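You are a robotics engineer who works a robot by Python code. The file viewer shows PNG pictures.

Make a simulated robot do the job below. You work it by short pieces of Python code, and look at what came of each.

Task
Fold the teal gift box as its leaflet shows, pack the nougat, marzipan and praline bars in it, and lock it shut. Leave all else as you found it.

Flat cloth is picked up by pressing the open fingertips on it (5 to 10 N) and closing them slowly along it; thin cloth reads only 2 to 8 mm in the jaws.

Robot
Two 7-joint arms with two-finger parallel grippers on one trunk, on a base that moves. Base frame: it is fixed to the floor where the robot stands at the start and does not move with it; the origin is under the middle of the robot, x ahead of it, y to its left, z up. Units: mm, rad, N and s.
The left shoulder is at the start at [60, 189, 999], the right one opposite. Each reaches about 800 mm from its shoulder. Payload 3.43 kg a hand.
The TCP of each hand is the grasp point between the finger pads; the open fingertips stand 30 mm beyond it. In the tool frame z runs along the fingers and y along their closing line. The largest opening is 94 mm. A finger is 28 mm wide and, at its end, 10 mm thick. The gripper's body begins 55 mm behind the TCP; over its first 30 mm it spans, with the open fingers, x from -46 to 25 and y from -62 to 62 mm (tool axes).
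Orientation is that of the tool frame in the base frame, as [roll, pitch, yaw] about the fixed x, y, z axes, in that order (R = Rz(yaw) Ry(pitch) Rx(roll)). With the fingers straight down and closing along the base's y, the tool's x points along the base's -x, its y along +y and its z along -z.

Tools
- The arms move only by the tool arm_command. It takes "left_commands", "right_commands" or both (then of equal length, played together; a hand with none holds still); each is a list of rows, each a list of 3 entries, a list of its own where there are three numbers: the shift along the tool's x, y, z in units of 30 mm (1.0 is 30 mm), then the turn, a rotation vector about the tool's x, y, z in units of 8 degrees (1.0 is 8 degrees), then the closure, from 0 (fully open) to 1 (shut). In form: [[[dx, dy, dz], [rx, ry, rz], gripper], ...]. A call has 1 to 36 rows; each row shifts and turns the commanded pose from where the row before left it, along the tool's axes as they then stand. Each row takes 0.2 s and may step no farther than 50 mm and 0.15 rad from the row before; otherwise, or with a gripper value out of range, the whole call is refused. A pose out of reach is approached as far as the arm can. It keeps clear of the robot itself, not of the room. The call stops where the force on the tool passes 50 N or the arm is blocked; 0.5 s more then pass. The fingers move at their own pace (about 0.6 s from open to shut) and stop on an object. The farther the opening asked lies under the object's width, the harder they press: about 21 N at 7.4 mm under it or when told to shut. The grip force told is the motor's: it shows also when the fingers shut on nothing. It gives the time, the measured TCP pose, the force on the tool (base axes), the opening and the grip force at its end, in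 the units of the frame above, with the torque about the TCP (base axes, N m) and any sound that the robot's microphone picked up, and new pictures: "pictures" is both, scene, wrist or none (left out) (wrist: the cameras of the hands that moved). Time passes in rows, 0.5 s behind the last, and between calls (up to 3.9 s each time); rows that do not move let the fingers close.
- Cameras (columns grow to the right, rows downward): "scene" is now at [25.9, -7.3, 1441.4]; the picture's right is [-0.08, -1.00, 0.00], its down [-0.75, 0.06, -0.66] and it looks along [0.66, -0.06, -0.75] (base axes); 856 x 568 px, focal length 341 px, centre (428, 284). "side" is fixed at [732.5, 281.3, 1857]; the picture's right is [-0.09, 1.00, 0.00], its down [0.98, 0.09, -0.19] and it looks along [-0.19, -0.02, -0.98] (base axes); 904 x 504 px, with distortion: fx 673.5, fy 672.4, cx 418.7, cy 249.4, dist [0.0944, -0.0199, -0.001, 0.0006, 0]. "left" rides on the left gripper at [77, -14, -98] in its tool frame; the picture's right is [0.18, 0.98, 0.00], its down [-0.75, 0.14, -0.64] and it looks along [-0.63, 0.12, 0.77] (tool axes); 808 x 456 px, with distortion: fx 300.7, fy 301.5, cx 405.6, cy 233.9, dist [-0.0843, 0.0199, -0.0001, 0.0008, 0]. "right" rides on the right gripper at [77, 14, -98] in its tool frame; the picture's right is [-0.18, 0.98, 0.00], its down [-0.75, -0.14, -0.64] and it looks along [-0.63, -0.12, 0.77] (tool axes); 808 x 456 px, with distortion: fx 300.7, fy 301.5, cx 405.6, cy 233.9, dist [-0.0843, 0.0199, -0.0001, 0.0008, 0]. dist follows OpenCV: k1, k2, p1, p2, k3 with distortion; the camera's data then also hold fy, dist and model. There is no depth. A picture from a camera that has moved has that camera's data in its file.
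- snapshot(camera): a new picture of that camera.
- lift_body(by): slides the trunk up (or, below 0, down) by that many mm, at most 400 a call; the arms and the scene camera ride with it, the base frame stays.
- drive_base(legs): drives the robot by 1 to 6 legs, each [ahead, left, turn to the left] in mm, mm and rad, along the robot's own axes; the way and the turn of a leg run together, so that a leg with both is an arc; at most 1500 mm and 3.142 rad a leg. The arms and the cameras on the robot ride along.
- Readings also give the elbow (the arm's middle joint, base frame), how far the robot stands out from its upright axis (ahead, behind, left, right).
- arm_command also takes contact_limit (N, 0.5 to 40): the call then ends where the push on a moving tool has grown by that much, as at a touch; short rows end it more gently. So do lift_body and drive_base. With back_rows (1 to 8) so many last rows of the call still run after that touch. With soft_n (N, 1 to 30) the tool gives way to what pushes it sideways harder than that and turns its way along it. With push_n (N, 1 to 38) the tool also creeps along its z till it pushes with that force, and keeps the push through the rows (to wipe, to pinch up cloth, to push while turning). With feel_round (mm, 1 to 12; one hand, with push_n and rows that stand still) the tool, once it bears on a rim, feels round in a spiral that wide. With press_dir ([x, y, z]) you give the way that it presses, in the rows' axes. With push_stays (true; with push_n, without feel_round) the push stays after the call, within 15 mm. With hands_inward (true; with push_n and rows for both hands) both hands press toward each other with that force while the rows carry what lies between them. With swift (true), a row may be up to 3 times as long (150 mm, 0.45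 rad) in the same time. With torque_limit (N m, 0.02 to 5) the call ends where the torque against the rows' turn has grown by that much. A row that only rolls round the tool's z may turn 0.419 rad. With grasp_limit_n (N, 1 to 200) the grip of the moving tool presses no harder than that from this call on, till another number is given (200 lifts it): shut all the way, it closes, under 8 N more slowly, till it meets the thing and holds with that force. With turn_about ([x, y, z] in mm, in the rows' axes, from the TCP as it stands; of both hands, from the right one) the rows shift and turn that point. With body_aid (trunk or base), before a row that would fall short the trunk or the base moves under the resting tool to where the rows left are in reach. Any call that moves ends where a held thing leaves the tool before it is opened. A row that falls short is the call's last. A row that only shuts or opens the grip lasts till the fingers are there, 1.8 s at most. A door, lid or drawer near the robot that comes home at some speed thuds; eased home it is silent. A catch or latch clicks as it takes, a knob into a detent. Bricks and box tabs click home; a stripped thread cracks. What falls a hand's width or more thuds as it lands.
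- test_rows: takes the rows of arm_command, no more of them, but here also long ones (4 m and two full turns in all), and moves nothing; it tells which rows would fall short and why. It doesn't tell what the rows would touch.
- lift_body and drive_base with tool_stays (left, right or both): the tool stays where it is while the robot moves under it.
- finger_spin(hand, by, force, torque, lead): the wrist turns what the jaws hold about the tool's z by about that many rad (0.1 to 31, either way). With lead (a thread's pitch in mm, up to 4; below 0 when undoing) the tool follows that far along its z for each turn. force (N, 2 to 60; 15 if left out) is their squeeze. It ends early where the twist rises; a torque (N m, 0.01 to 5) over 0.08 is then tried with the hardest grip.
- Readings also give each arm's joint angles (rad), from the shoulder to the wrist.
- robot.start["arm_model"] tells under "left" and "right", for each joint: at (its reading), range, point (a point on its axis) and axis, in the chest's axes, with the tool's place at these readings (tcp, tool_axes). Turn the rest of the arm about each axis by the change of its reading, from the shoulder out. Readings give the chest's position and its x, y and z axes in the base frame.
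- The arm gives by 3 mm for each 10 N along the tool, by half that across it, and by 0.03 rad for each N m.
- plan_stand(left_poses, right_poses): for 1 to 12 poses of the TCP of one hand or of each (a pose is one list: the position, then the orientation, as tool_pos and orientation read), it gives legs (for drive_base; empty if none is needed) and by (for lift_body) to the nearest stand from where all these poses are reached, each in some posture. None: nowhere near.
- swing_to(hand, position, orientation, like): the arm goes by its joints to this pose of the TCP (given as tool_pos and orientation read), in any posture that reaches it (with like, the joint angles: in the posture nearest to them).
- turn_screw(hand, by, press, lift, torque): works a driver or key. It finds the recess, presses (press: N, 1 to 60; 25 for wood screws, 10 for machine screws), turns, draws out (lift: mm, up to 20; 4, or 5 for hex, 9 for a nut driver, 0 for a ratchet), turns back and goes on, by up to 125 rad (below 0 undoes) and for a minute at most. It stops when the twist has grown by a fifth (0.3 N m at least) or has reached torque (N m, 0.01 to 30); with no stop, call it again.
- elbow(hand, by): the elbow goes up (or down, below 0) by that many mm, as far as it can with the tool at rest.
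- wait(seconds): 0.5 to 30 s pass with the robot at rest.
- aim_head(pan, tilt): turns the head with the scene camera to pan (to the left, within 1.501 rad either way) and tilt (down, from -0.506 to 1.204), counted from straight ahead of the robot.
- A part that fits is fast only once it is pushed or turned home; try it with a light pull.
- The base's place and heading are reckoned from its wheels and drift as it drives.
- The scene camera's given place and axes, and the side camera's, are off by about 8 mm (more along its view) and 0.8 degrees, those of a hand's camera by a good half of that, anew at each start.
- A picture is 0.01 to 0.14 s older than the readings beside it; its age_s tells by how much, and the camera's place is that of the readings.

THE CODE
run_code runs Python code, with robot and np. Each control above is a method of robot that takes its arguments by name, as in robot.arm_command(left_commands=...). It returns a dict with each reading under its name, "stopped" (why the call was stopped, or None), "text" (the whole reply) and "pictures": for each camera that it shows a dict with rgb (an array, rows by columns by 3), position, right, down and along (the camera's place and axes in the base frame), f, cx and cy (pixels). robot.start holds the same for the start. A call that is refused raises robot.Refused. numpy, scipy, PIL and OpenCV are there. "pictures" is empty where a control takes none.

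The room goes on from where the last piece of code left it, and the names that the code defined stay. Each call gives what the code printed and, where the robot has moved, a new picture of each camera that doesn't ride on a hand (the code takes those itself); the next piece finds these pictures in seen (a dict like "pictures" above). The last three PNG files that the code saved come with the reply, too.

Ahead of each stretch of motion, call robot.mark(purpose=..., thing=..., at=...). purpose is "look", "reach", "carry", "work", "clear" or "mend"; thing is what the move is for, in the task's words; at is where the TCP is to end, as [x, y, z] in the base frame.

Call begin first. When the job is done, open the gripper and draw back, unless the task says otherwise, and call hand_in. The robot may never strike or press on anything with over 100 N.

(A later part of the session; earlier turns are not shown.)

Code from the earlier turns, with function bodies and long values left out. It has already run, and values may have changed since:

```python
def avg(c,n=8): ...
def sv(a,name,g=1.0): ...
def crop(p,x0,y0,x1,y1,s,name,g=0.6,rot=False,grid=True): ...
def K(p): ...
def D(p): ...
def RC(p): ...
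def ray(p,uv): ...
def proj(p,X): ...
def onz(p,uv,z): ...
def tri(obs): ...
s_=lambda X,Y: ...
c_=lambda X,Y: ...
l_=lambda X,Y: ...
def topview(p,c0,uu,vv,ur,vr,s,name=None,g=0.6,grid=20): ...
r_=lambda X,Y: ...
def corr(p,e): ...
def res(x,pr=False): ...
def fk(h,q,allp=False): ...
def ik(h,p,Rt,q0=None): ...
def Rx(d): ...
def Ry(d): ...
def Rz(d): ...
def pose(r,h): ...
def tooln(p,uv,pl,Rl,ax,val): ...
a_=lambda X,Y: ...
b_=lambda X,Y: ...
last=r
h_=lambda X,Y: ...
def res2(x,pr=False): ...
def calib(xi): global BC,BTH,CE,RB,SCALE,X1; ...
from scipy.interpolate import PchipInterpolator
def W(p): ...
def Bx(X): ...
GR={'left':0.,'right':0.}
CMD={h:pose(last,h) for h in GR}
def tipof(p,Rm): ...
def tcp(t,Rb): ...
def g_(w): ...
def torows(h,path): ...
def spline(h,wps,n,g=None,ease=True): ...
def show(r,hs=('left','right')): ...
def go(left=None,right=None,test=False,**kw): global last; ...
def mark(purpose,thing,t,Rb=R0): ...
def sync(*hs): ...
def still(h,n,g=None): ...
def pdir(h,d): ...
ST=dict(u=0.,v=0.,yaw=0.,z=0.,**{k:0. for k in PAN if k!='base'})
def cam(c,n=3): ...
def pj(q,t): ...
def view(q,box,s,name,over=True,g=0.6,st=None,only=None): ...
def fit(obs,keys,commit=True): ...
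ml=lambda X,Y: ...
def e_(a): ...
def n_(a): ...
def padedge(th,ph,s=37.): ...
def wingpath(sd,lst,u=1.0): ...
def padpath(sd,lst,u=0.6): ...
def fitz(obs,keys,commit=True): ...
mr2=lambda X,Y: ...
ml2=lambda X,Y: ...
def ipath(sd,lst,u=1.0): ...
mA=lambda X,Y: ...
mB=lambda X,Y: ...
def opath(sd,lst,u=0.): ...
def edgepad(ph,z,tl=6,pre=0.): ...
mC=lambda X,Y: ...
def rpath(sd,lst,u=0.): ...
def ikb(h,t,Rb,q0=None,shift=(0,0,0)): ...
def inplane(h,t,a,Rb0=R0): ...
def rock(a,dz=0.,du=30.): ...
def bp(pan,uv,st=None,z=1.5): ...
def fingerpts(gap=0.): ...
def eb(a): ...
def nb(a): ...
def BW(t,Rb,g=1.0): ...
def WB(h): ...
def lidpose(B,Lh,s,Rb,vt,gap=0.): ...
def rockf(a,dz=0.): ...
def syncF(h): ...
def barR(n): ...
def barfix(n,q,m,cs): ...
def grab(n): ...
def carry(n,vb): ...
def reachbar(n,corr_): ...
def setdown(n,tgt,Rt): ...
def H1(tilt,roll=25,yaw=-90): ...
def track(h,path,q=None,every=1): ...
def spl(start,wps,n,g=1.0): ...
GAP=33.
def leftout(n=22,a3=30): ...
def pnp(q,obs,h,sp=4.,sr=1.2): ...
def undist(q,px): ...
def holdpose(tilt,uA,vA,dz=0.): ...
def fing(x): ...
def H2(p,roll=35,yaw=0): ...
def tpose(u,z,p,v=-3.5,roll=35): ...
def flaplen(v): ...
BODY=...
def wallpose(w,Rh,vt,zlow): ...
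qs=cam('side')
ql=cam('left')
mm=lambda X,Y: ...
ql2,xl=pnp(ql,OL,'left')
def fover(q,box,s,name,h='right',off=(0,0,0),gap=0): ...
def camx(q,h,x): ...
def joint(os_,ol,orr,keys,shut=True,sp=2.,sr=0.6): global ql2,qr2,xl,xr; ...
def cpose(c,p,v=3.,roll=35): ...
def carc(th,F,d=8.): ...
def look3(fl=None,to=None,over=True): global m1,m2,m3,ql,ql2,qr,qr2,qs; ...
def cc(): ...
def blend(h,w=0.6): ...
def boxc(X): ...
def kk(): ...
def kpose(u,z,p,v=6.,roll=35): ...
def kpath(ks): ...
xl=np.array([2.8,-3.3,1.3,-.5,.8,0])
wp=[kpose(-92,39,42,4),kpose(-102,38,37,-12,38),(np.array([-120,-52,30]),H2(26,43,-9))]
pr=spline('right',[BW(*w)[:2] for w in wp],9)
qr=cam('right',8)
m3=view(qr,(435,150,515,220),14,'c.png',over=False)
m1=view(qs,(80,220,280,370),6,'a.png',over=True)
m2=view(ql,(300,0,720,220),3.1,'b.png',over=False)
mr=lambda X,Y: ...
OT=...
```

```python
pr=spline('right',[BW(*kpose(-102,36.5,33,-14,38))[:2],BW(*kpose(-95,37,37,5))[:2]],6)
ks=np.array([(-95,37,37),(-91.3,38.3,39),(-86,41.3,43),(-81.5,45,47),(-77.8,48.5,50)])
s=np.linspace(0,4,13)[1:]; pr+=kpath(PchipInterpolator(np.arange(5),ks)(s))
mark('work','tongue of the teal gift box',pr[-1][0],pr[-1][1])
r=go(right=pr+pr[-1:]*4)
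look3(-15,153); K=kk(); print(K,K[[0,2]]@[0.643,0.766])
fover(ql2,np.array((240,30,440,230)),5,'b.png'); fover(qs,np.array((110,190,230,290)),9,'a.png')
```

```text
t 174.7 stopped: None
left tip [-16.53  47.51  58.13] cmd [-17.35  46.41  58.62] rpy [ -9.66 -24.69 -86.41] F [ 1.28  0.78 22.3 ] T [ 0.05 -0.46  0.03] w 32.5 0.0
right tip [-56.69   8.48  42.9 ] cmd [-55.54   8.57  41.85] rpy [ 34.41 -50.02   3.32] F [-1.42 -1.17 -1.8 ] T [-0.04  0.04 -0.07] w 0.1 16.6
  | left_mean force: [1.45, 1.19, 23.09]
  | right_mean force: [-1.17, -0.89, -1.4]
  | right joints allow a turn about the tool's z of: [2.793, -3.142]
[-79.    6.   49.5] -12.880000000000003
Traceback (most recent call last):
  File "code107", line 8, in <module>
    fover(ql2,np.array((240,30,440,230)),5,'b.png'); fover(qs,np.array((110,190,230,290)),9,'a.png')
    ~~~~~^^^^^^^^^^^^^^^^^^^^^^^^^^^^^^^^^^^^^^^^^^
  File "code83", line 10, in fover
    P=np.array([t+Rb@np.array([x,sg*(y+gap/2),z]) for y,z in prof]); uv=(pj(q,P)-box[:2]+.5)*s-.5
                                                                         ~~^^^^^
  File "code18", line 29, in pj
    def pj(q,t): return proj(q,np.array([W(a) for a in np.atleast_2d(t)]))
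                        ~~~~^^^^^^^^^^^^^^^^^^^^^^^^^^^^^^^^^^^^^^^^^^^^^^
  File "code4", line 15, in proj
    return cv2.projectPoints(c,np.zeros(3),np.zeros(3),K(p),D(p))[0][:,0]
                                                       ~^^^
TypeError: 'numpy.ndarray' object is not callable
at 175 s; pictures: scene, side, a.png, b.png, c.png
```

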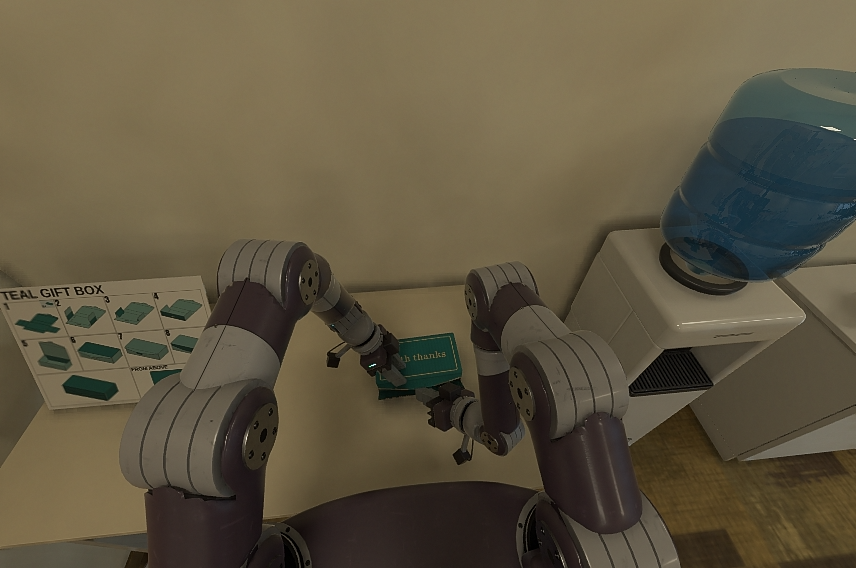

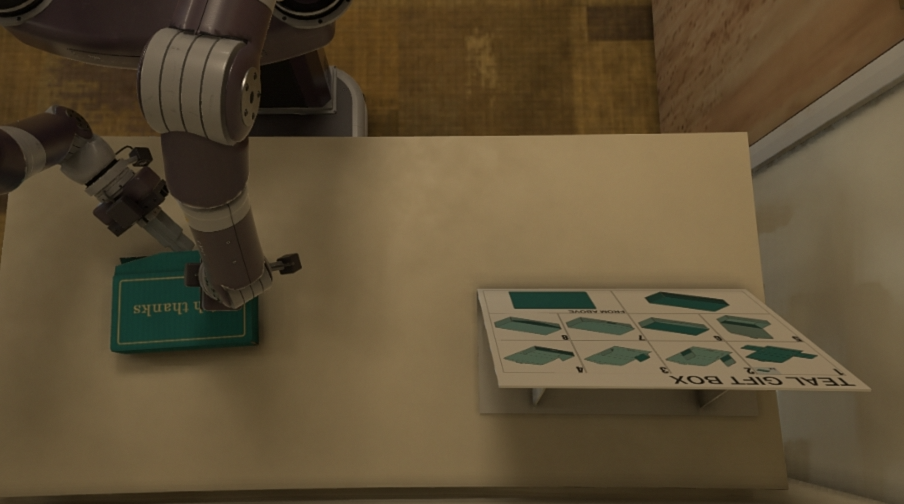

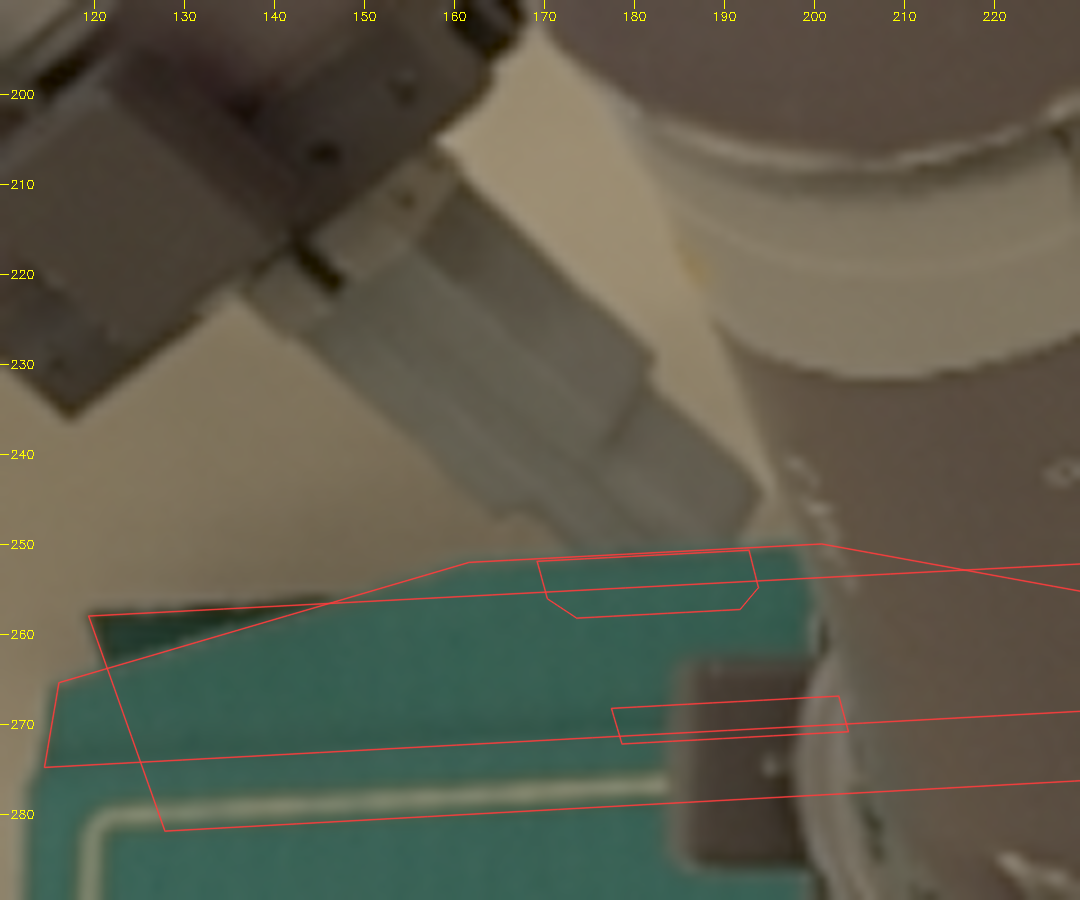

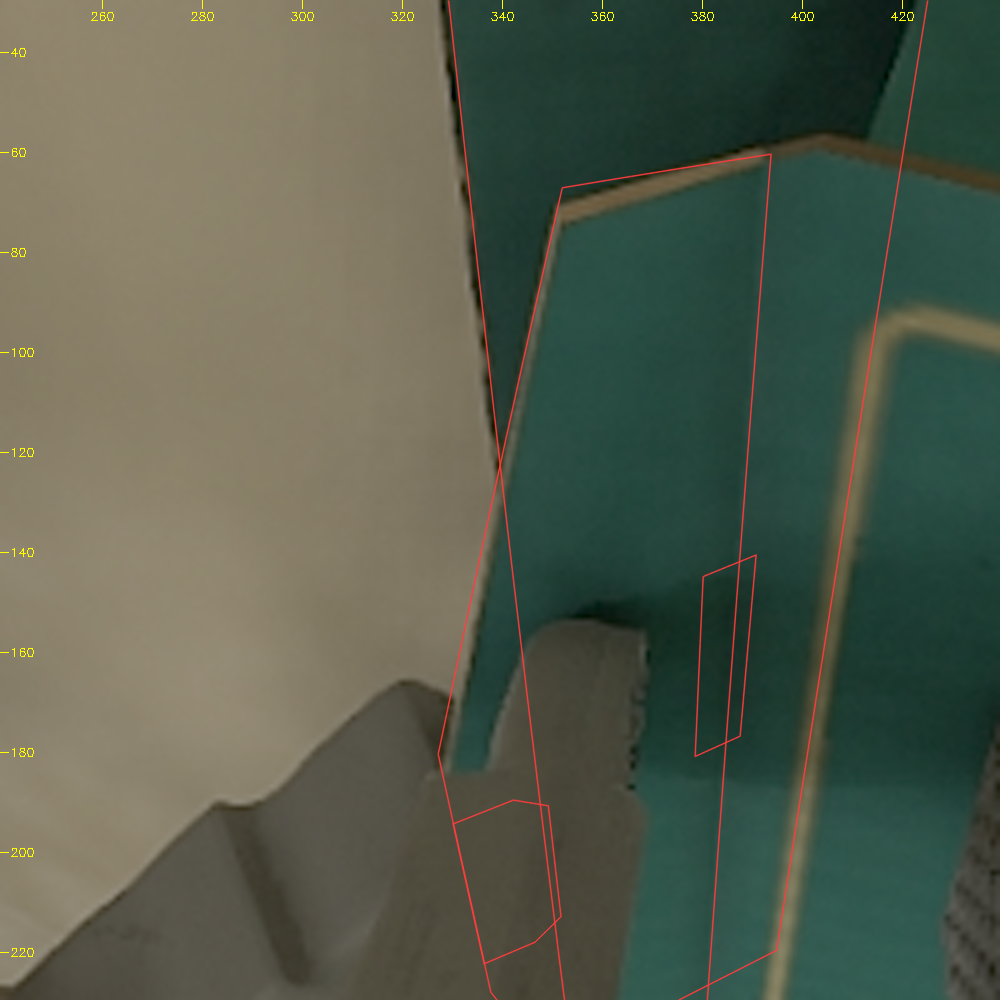

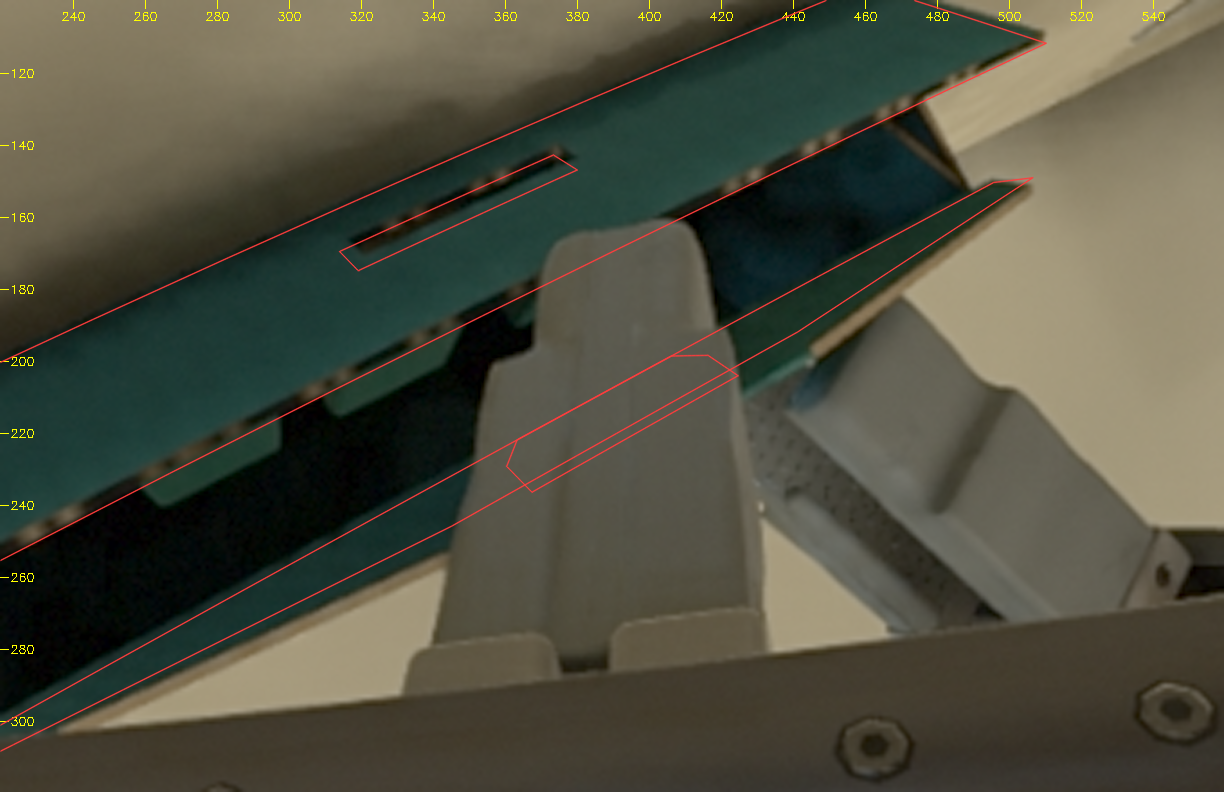

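```python
def K(p): return np.array([[p['f'],0,p['cx']],[0,p.get('fy',p['f']),p['cy']],[0,0,1.]])
pr=kpath([(-77.3,49.1,50.3),(-76.8,49.7,50.5)]); pr+=pr[-1:]*3
mark('work','tongue of the teal gift box',pr[-1][0],pr[-1][1])
r=go(right=pr); print(kk(),kk()[[0,2]]@[0.643,0.766])
wp=[kpose(-90,41,47,4),kpose(-102,38,39,-12,38),(np.array([-120,-52,30]),H2(26,43,-9))]
pr=spline('right',[BW(*w)[:2] for w in wp],9)
mark('reach','front wall of the teal gift box',pr[-1][0],pr[-1][1])
r=go(right=pr)
qs=cam('side'); ql=cam('left'); qr=cam('right',8)
m3=view(qr,(435,150,515,220),14,'c.png',over=False)
m1=view(qs,(80,220,280,370),6,'a.png',over=False)
m2=view(ql,(300,0,720,220),3.1,'b.png',over=False)
```

```text
t 175.8 stopped: None
left tip [-16.55  47.5   58.13] cmd [-17.35  46.41  58.62] rpy [ -9.72 -24.69 -86.36] F [ 1.71  0.03 22.5 ] T [-0.01 -0.43  0.  ] w 32.5 0.0
right tip [-56.48   8.66  43.24] cmd [-54.49   8.62  42.96] rpy [ 35.1  -50.36   3.04] F [-0.9   1.09 -2.1 ] T [-0.02  0.07  0.04] w 0.1 16.6
  | left_mean force: [1.51, 0.57, 22.95]
  | right_mean force: [-1.9, -0.14, -2.4]
  | right joints allow a turn about the tool's z of: [2.793, -3.142]
[-78.8   6.1  50. ] -12.368399999999998
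t 178.1 stopped: None
left tip [-16.6   47.47  58.11] cmd [-17.35  46.41  58.62] rpy [ -9.72 -24.58 -86.53] F [ 0.73  1.33 22.4 ] T [ 0.03 -0.41  0.03] w 32.4 0.1
right tip [-83.3  -50.74  29.28] cmd [-83.7  -50.94  30.  ] rpy [ 42.83 -26.3   -5.91] F [-0.17  0.32  0.8 ] T [0.   0.04 0.01] w 0.1 16.8
  | right joints allow a turn about the tool's z of: [2.618, -3.84]
at 178 s; pictures: scene, side, c.png, a.png, b.png
```

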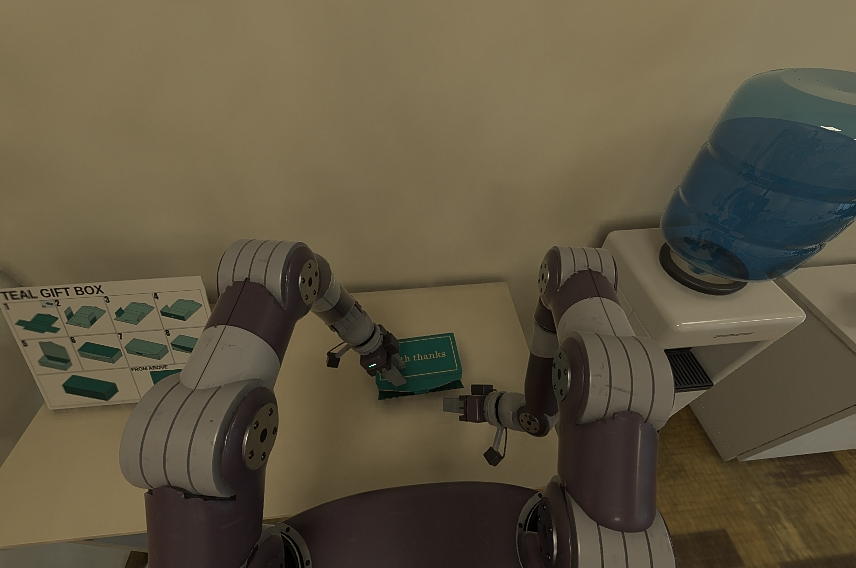

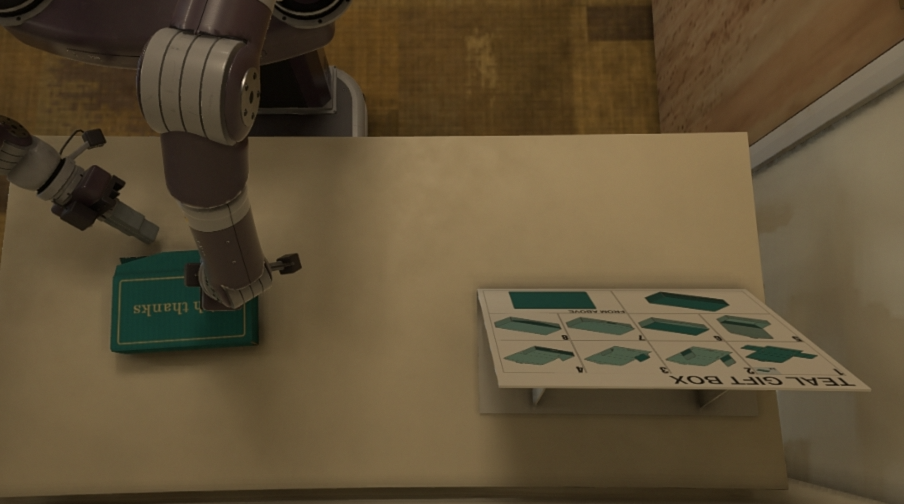

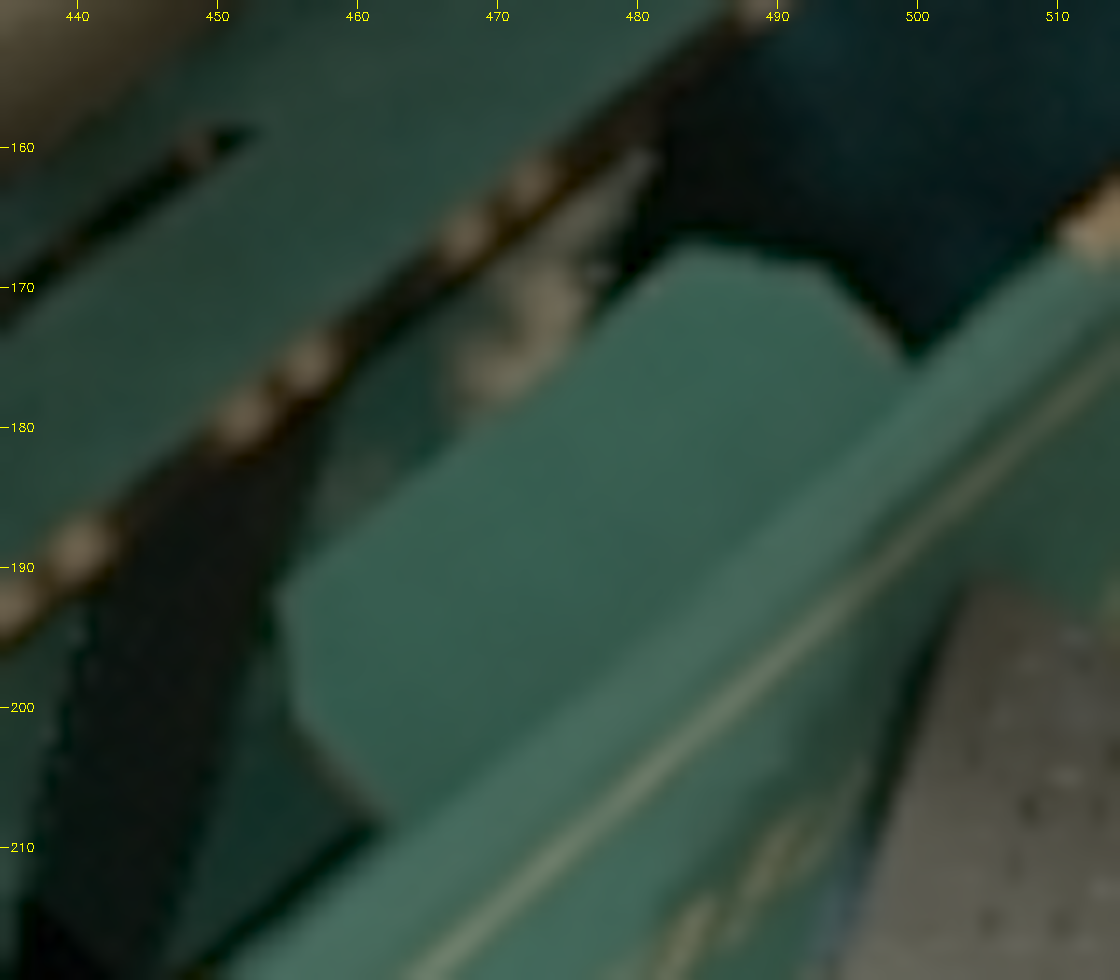

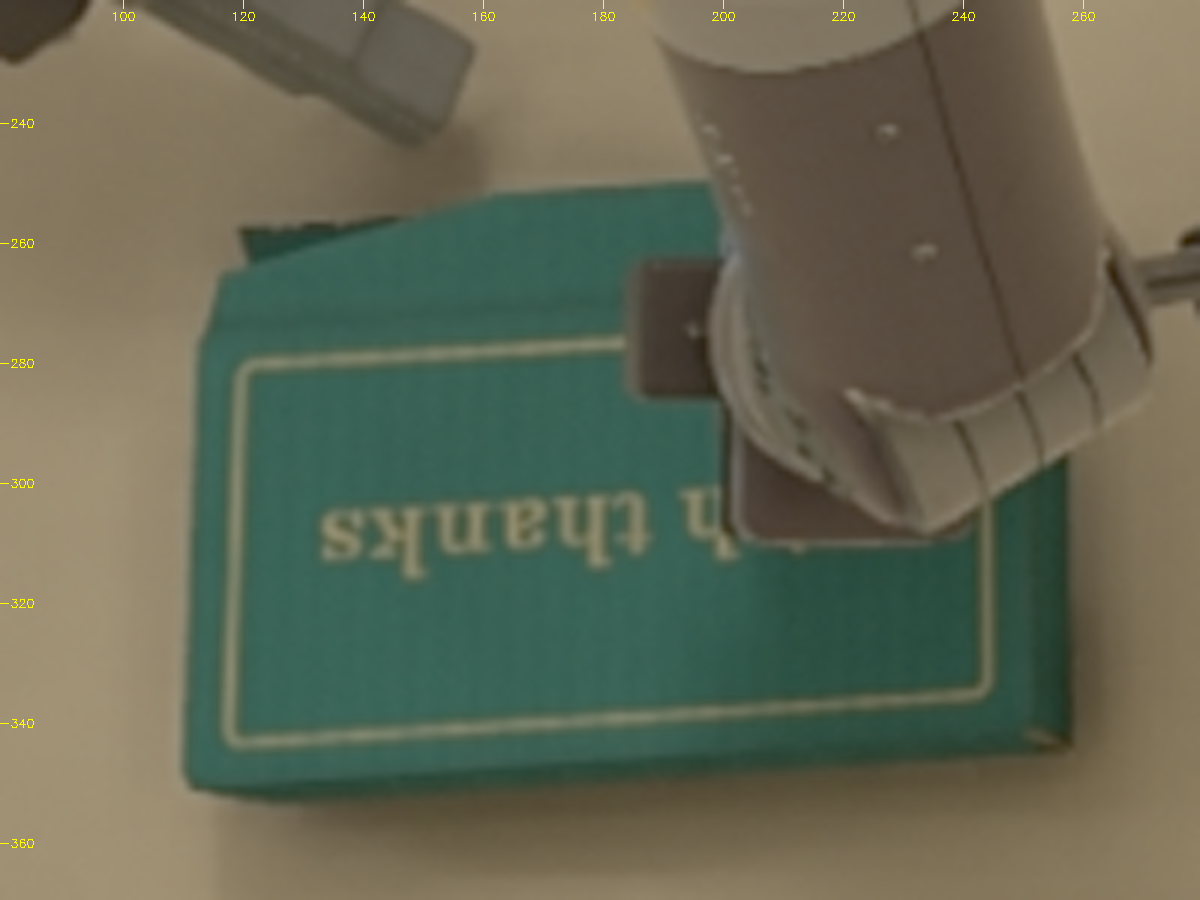

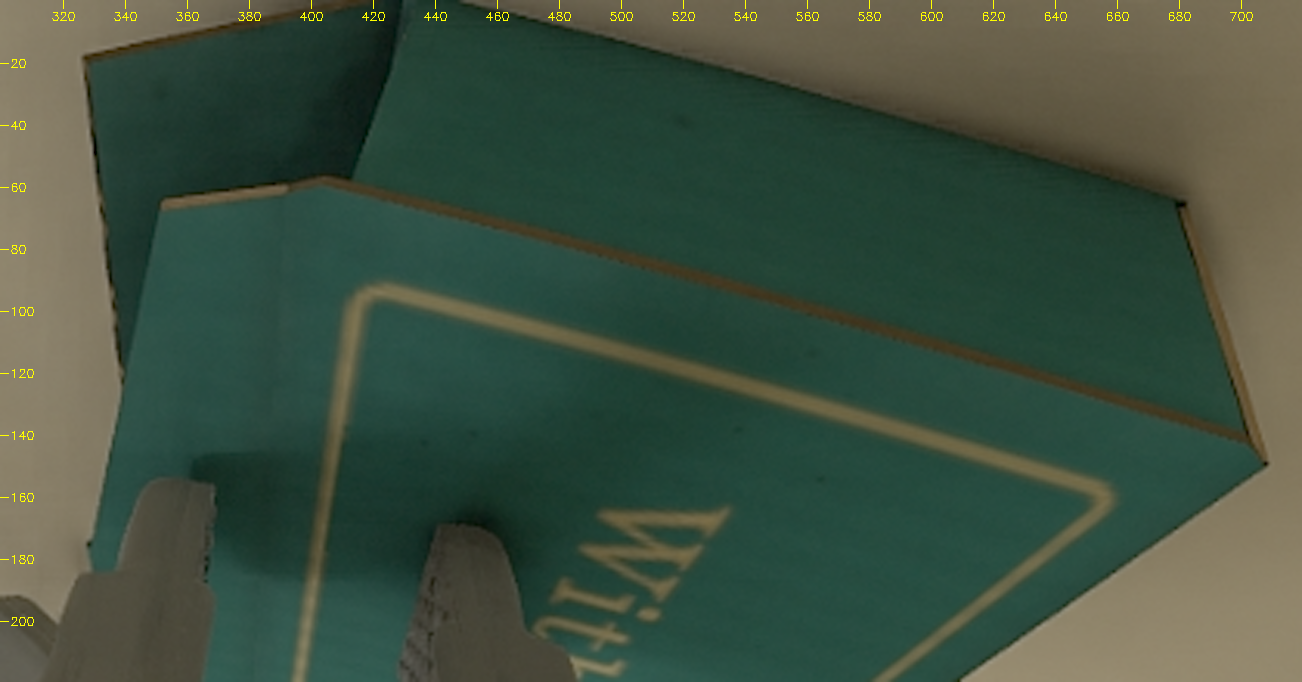

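```python
OT=[('tongue',(260.1,13.5),0,m3(686,238)),('tongue',(256,17.4),0,m3(825,264)),('tongue',(249.4,17.4),0,m3(917,362)),('tongue',(260.1,-13.5),0,m3(278,594)),('tongue',(256,-17.4),0,m3(305,725)),('tongue',(249.4,-17.4),0,m3(402,812)),('flap',(248.6,29),0.75,m3(1070,243))]
joint([('front',(-101.5,-100.5),0.75,m1(239,229)),('flap',(232,-97),0,m1(222,275)),('flap',(248.6,-29),0,m1(497,194)),('lid',(104.2,-100.5),0,m1(189,788)),('base',(56.2,100.5),0,m1(1070,752)),('base',(56.2,-100.5),0,m1(277,801))],
[('base',(56.2,101),0.75,m2(1187,202)),('back',(104.2,100.5),0,m2(1270,464)),('lid',(214.8,102.3),0,m2(323,185)),('flap',(232,97),0,m2(159,211)),('flap',(248.6,29),0,m2(88,547)),('flap',(217.9,100.5),0,m2(287,194)),('front',(-101.5,100.5),0,m2(81,56))],
OT,['u','v','yaw','back','front','flap','tongue'])
for T in (70,75,80,85,90,95,100,105):
    st=dict(ST,tongue=T); P=np.array([pj(qr2,bp(pan,uv,st,z))[0] for pan,uv,z,px in OT]); e=P-[o[3] for o in OT]; e-=e.mean(0); print(T,np.sqrt((e**2).mean()).round(2),(14*(P[0]+P[3]-P[2]-P[5])/2).round(),end='; ')
view(qr2,(380,100,600,260),6,'c.png',over=True,only=['flap','tongue','front'])
for w in (45,55,65,75,85,90):
    print(w,[a.round(1) for a in wallpose(w,H2(3,52,-22),-87,5)[:2]])
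t,c,Q=wallpose(90,H2(3,52,-22),-87,5); k=(Q[:,2]<50.5)&(np.abs(Q[:,1])<102.3); print((np.hypot(Q[k,0]+58.5,Q[k,2]-49.45)-flaplen(Q[k,1])).min(),(BODY@H2(3,52,-22).T)[:,2].min()+t[2])
```

```text
{'u': (33.5, 0.3), 'v': (7.2, 0.3), 'yaw': (2.9, 0.1), 'back': (90.5, 0.5), 'front': (45.4, 0.9), 'flap': (-7.7, 1.3), 'tongue': (90.5, 4.8)} xl [ 2.3 -3.5  1.7 -0.6 -0.  -0.1] xr [ 1.7  2.1 -0.   0.3  0.1 -0.6] res [ 0.3 -0.1 -0.9 -0.2 -0.3  0.1  0.3  0.1  0.1 -0.1  0.2 -0.  -0.2 -0.6  0.2  0.3 -1.8  0.9  0.8 -1.5 -0.6  0.4  0.9  0.8  0.5 -0.3  0.4  1.3 -1.3  0.3 -0.4
  0.3  1.3 -0.5 -0.4 -1.7  0.4 -0.1  0.2  0.5]
{'A': array([-30.2,  52.8,  48.4]), 'B': array([-65.4,  55.5,  53.8])}
70 1.3 [-132. -199.]; 75 1.09 [-142. -193.]; 80 0.91 [-152. -186.]; 85 0.78 [-160. -178.]; 90 0.73 [-166. -168.]; 95 0.76 [-172. -157.]; 100 0.89 [-176. -146.]; 105 1.08 [-178. -133.]; 45 [array([-96.4, -87. ,  12. ]), array([ -87.9, -100.4,   32. ])]
55 [array([-86.9, -87. ,  12. ]), array([ -78.3, -100.4,   32. ])]
65 [array([-80.1, -87. ,  12. ]), array([-66.3, -88.8,  22.1])]
75 [array([-75.9, -87. ,  12. ]), array([-61.6, -88. ,  20.8])]
85 [array([-72.2, -87. ,  12. ]), array([-57.9, -87.8,  19.2])]
90 [array([-70.6, -87. ,  12. ]), array([-56.2, -87.8,  19.2])]
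6.241731672781043 14.132945191001323
at 178 s; pictures: c.png
```

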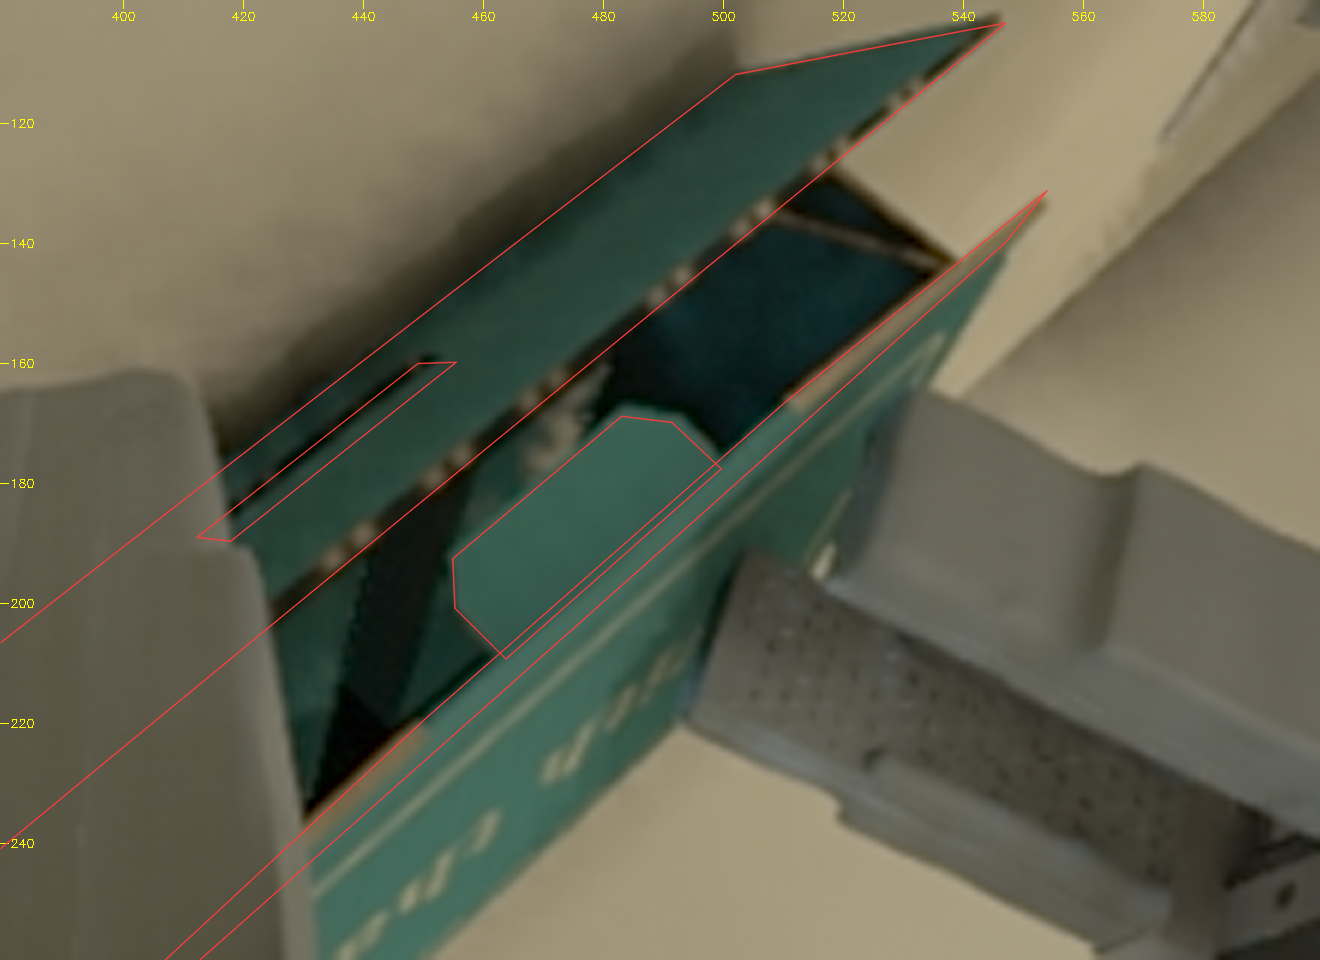

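```python
RW=H2(3,52,-22)
wp=[((-113,-78,18),H2(11,49,-18)),((-100,-88,13),RW),((-85,-88,12.5),RW),((-70.3,-88,12.3),RW)]
pr=spline('right',[BW(*w)[:2] for w in wp[:2]],6)
pr+=[BW((u,-88,z),RW) for u,z in zip((-94,-88.5,-83.5,-79.5,-76,-73.5,-71.5,-70.3),np.linspace(12.8,12.3,8))]
go(right=pr,test=True)
mark('work','front wall of the teal gift box',pr[-1][0],pr[-1][1])
r=go(right=pr+pr[-1:]*2)
qs=cam('side'); ql=cam('left'); qr=cam('right'); ST['front']=88
ql2=camx(ql,'left',xl); qr2=camx(qr,'right',xr*0.5)
m1=view(qs,(80,220,280,370),6,'a.png',over=True,only=['flap','lid','back'])
m2=view(ql2,(300,0,720,220),3.1,'b.png',over=True,only=['front','flap'])
m3=view(qr2,(300,20,700,320),3.2,'c.png',over=True,only=['front','flap','tongue']); print(WB('right')[0])
```

```text
every row is in reach
t 181.4 stopped: None
left tip [-16.65  47.33  58.14] cmd [-17.35  46.41  58.62] rpy [ -9.89 -24.64 -86.3 ] F [ 1.84  2.33 23.4 ] T [ 0.08 -0.42  0.04] w 32.4 0.1
right tip [-31.89 -84.24  12.56] cmd [-32.3  -84.28  12.3 ] rpy [ 52.    -2.98 -19.03] F [-1.63 -1.25 -0.8 ] T [-0.03  0.03  0.  ] w 0.1 16.9
  | left_mean force: [1.14, 1.62, 23.2]
  | right_mean force: [-1.28, -0.18, -0.98]
  | right joints allow a turn about the tool's z of: [1.745, -4.712]
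[-69.89 -87.98  12.56]
at 181 s; pictures: scene, side, a.png, b.png, c.png
```

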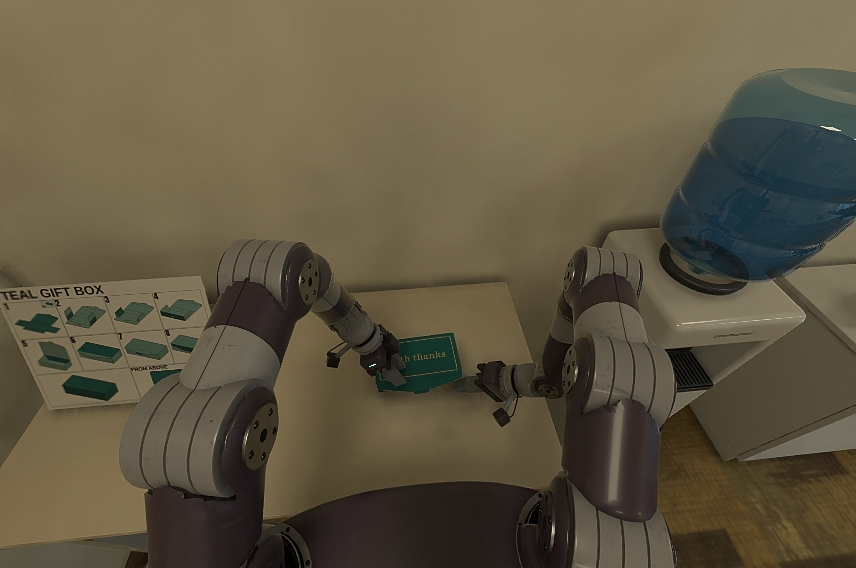

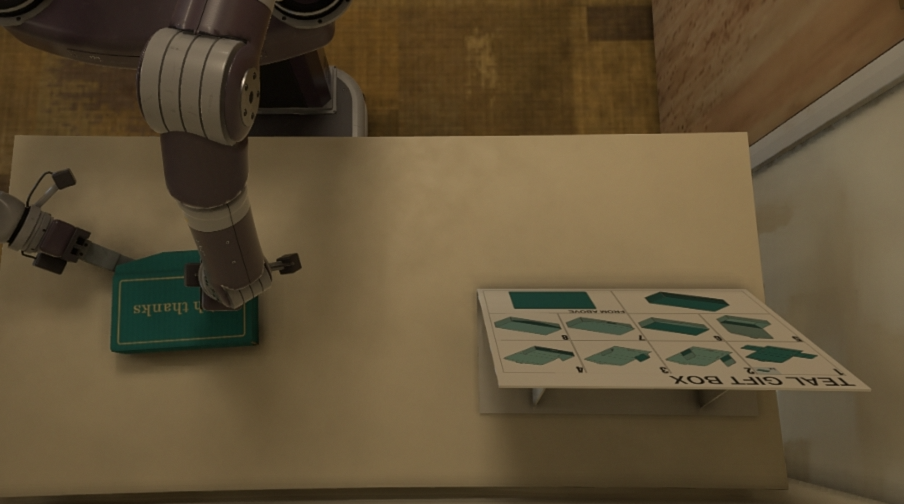

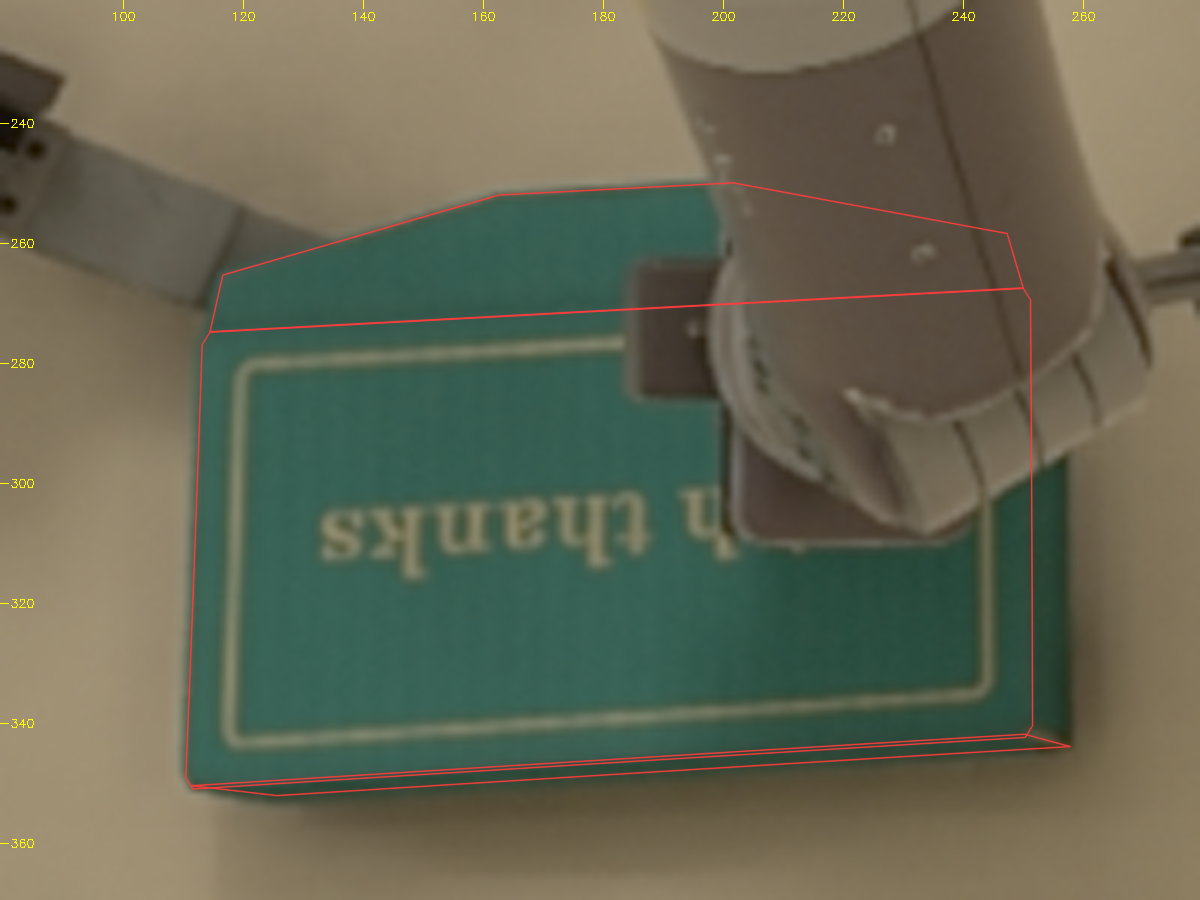

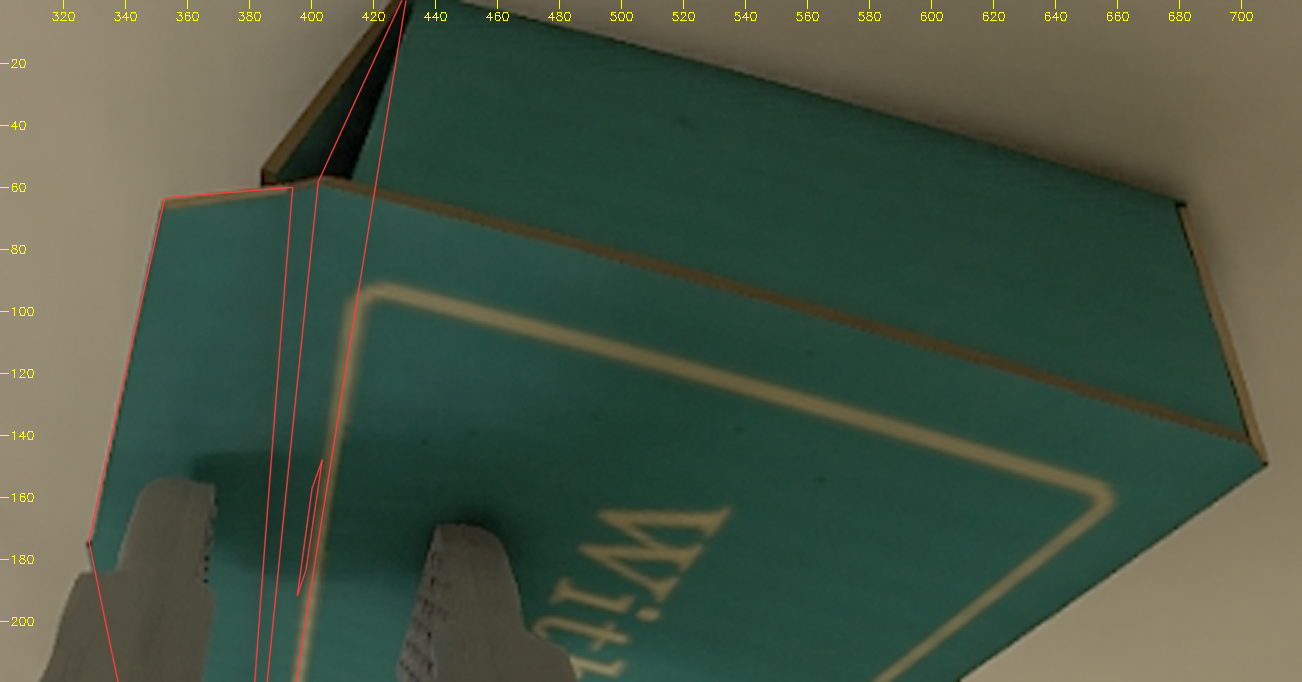

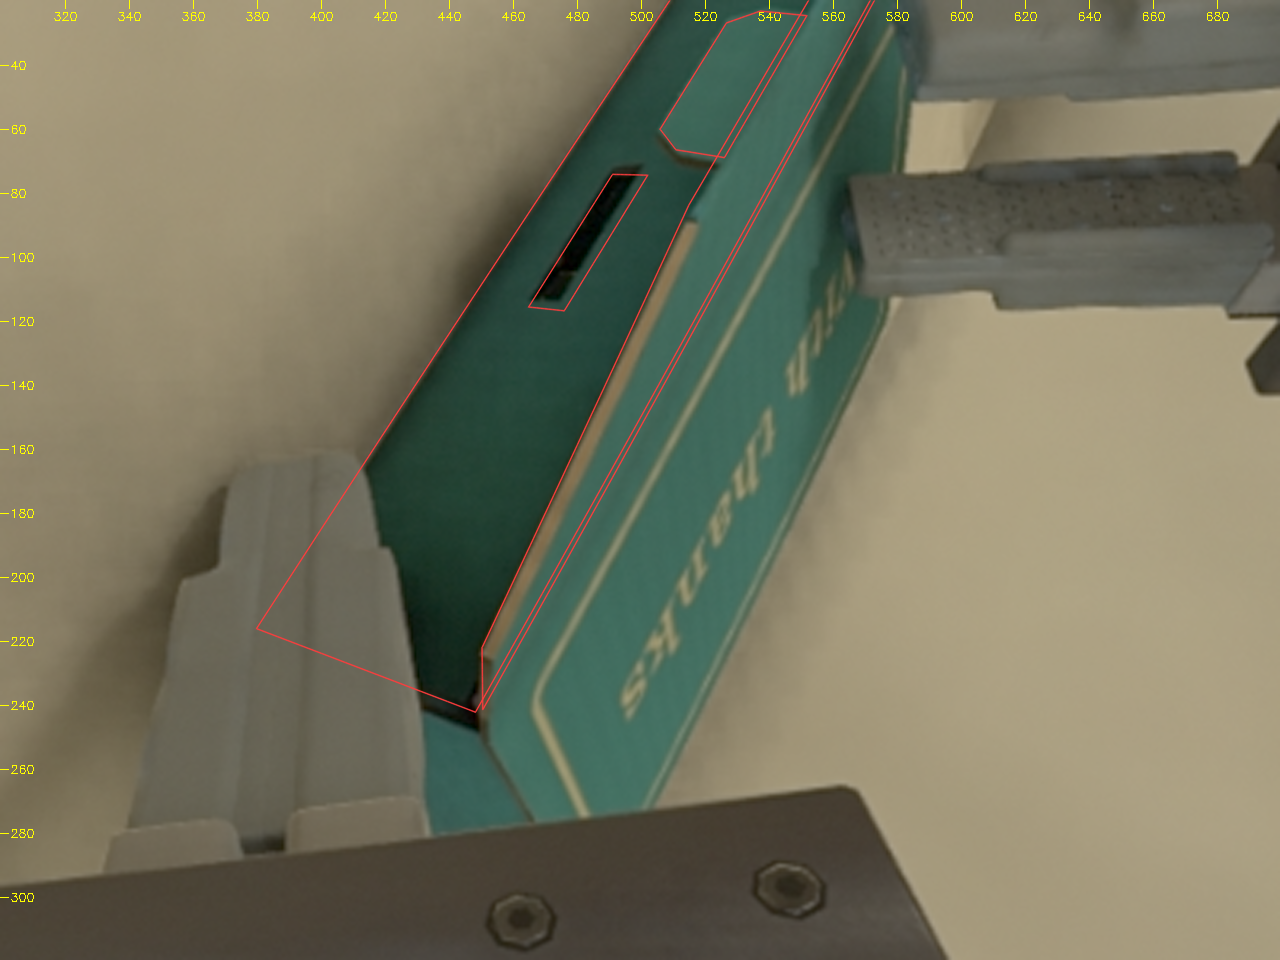

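```python
pr=[BW((u,-88,12.3),RW) for u in (-69,-67.8,-66.8,-66.8,-66.8)]
mark('work','front wall of the teal gift box',pr[-1][0],pr[-1][1])
r=go(right=pr)
ql=cam('left'); view(camx(ql,'left',xl),(330,0,480,110),6,'b.png',over=False)
tL0,RL0=tipof(*pose(last,'left')); FL0=np.array([1.2,1.5,22.8])
QA=fingerpts(GAP); QA=QA[QA[:,1]>0]*[12.7/14,1,1]; PA2=np.array([12.7,GAP/2+0.8,0])
def comp(F,Rb): z=Rb[:,2]; return 0.15*F+0.15*(F@z)*z
CMD['left']=tcp(tL0-comp(FL0,RL0),RL0)
def rock(a,Fz=15,du=0.):
    Rh=Rz(ST['yaw'])@Ry(-(a+10))@Rz(-ST['yaw'])@RL0; t=tL0+RL0@PA2-Rh@PA2; t[2]=tL0[2]+(QA@RL0.T)[:,2].min()-(QA@Rh.T)[:,2].min()
    return (t-comp(np.array([1.,1.,Fz]),Rh)+[du,0,0],Rh,GR['left'])
pl=[rock(a,f) for a,f in zip(np.linspace(-10,20,13)[1:],[20,18,16.5]+[15.5]*9)]
p2=pl+[rock(a) for a in np.linspace(20,44,7)[1:]]
for p in p2[1::2]: print(p[0].round(1),boxc(p[0]+comp(np.array([1,1,15.]),p[1])+p[1]@np.array([12.7,-GAP/2-0.8,0])).round(1))
go(left=p2,test=True)
```

```text
t 182.5 stopped: None
left tip [-16.66  47.34  58.12] cmd [-17.35  46.41  58.62] rpy [ -9.72 -24.64 -86.3 ] F [ 0.9   2.02 23.8 ] T [ 0.04 -0.42  0.02] w 32.5 0.1
right tip [-29.53 -84.47  14.58] cmd [-28.8  -84.11  12.3 ] rpy [ 52.06  -3.04 -19.15] F [-1.33 -1.28  0.1 ] T [ 0.01 -0.01  0.05] w 0.1 16.5
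  | left_mean force: [1.27, 1.66, 22.95]
  | right_mean force: [-1.05, -0.6, 0.02]
  | right joints allow a turn about the tool's z of: [1.745, -4.712]
[-17.6  46.1  51.1] [-65.6  55.   51.2]
[-17.9  46.2  49.9] [-65.7  55.2  48.5]
[-18.1  46.2  48.3] [-65.5  55.2  45.5]
[-18.1  46.2  46.8] [-65.   55.2  42.5]
[-18.1  46.3  45.2] [-64.3  55.2  39.6]
[-17.9  46.3  43.7] [-63.3  55.2  36.7]
[-17.3  46.4  41.4] [-61.3  55.2  32.5]
[-16.5  46.5  39.2] [-58.7  55.2  28.4]
[-15.3  46.7  37.1] [-55.5  55.2  24.8]
every row is in reach
at 183 s; pictures: scene, side, b.png
```

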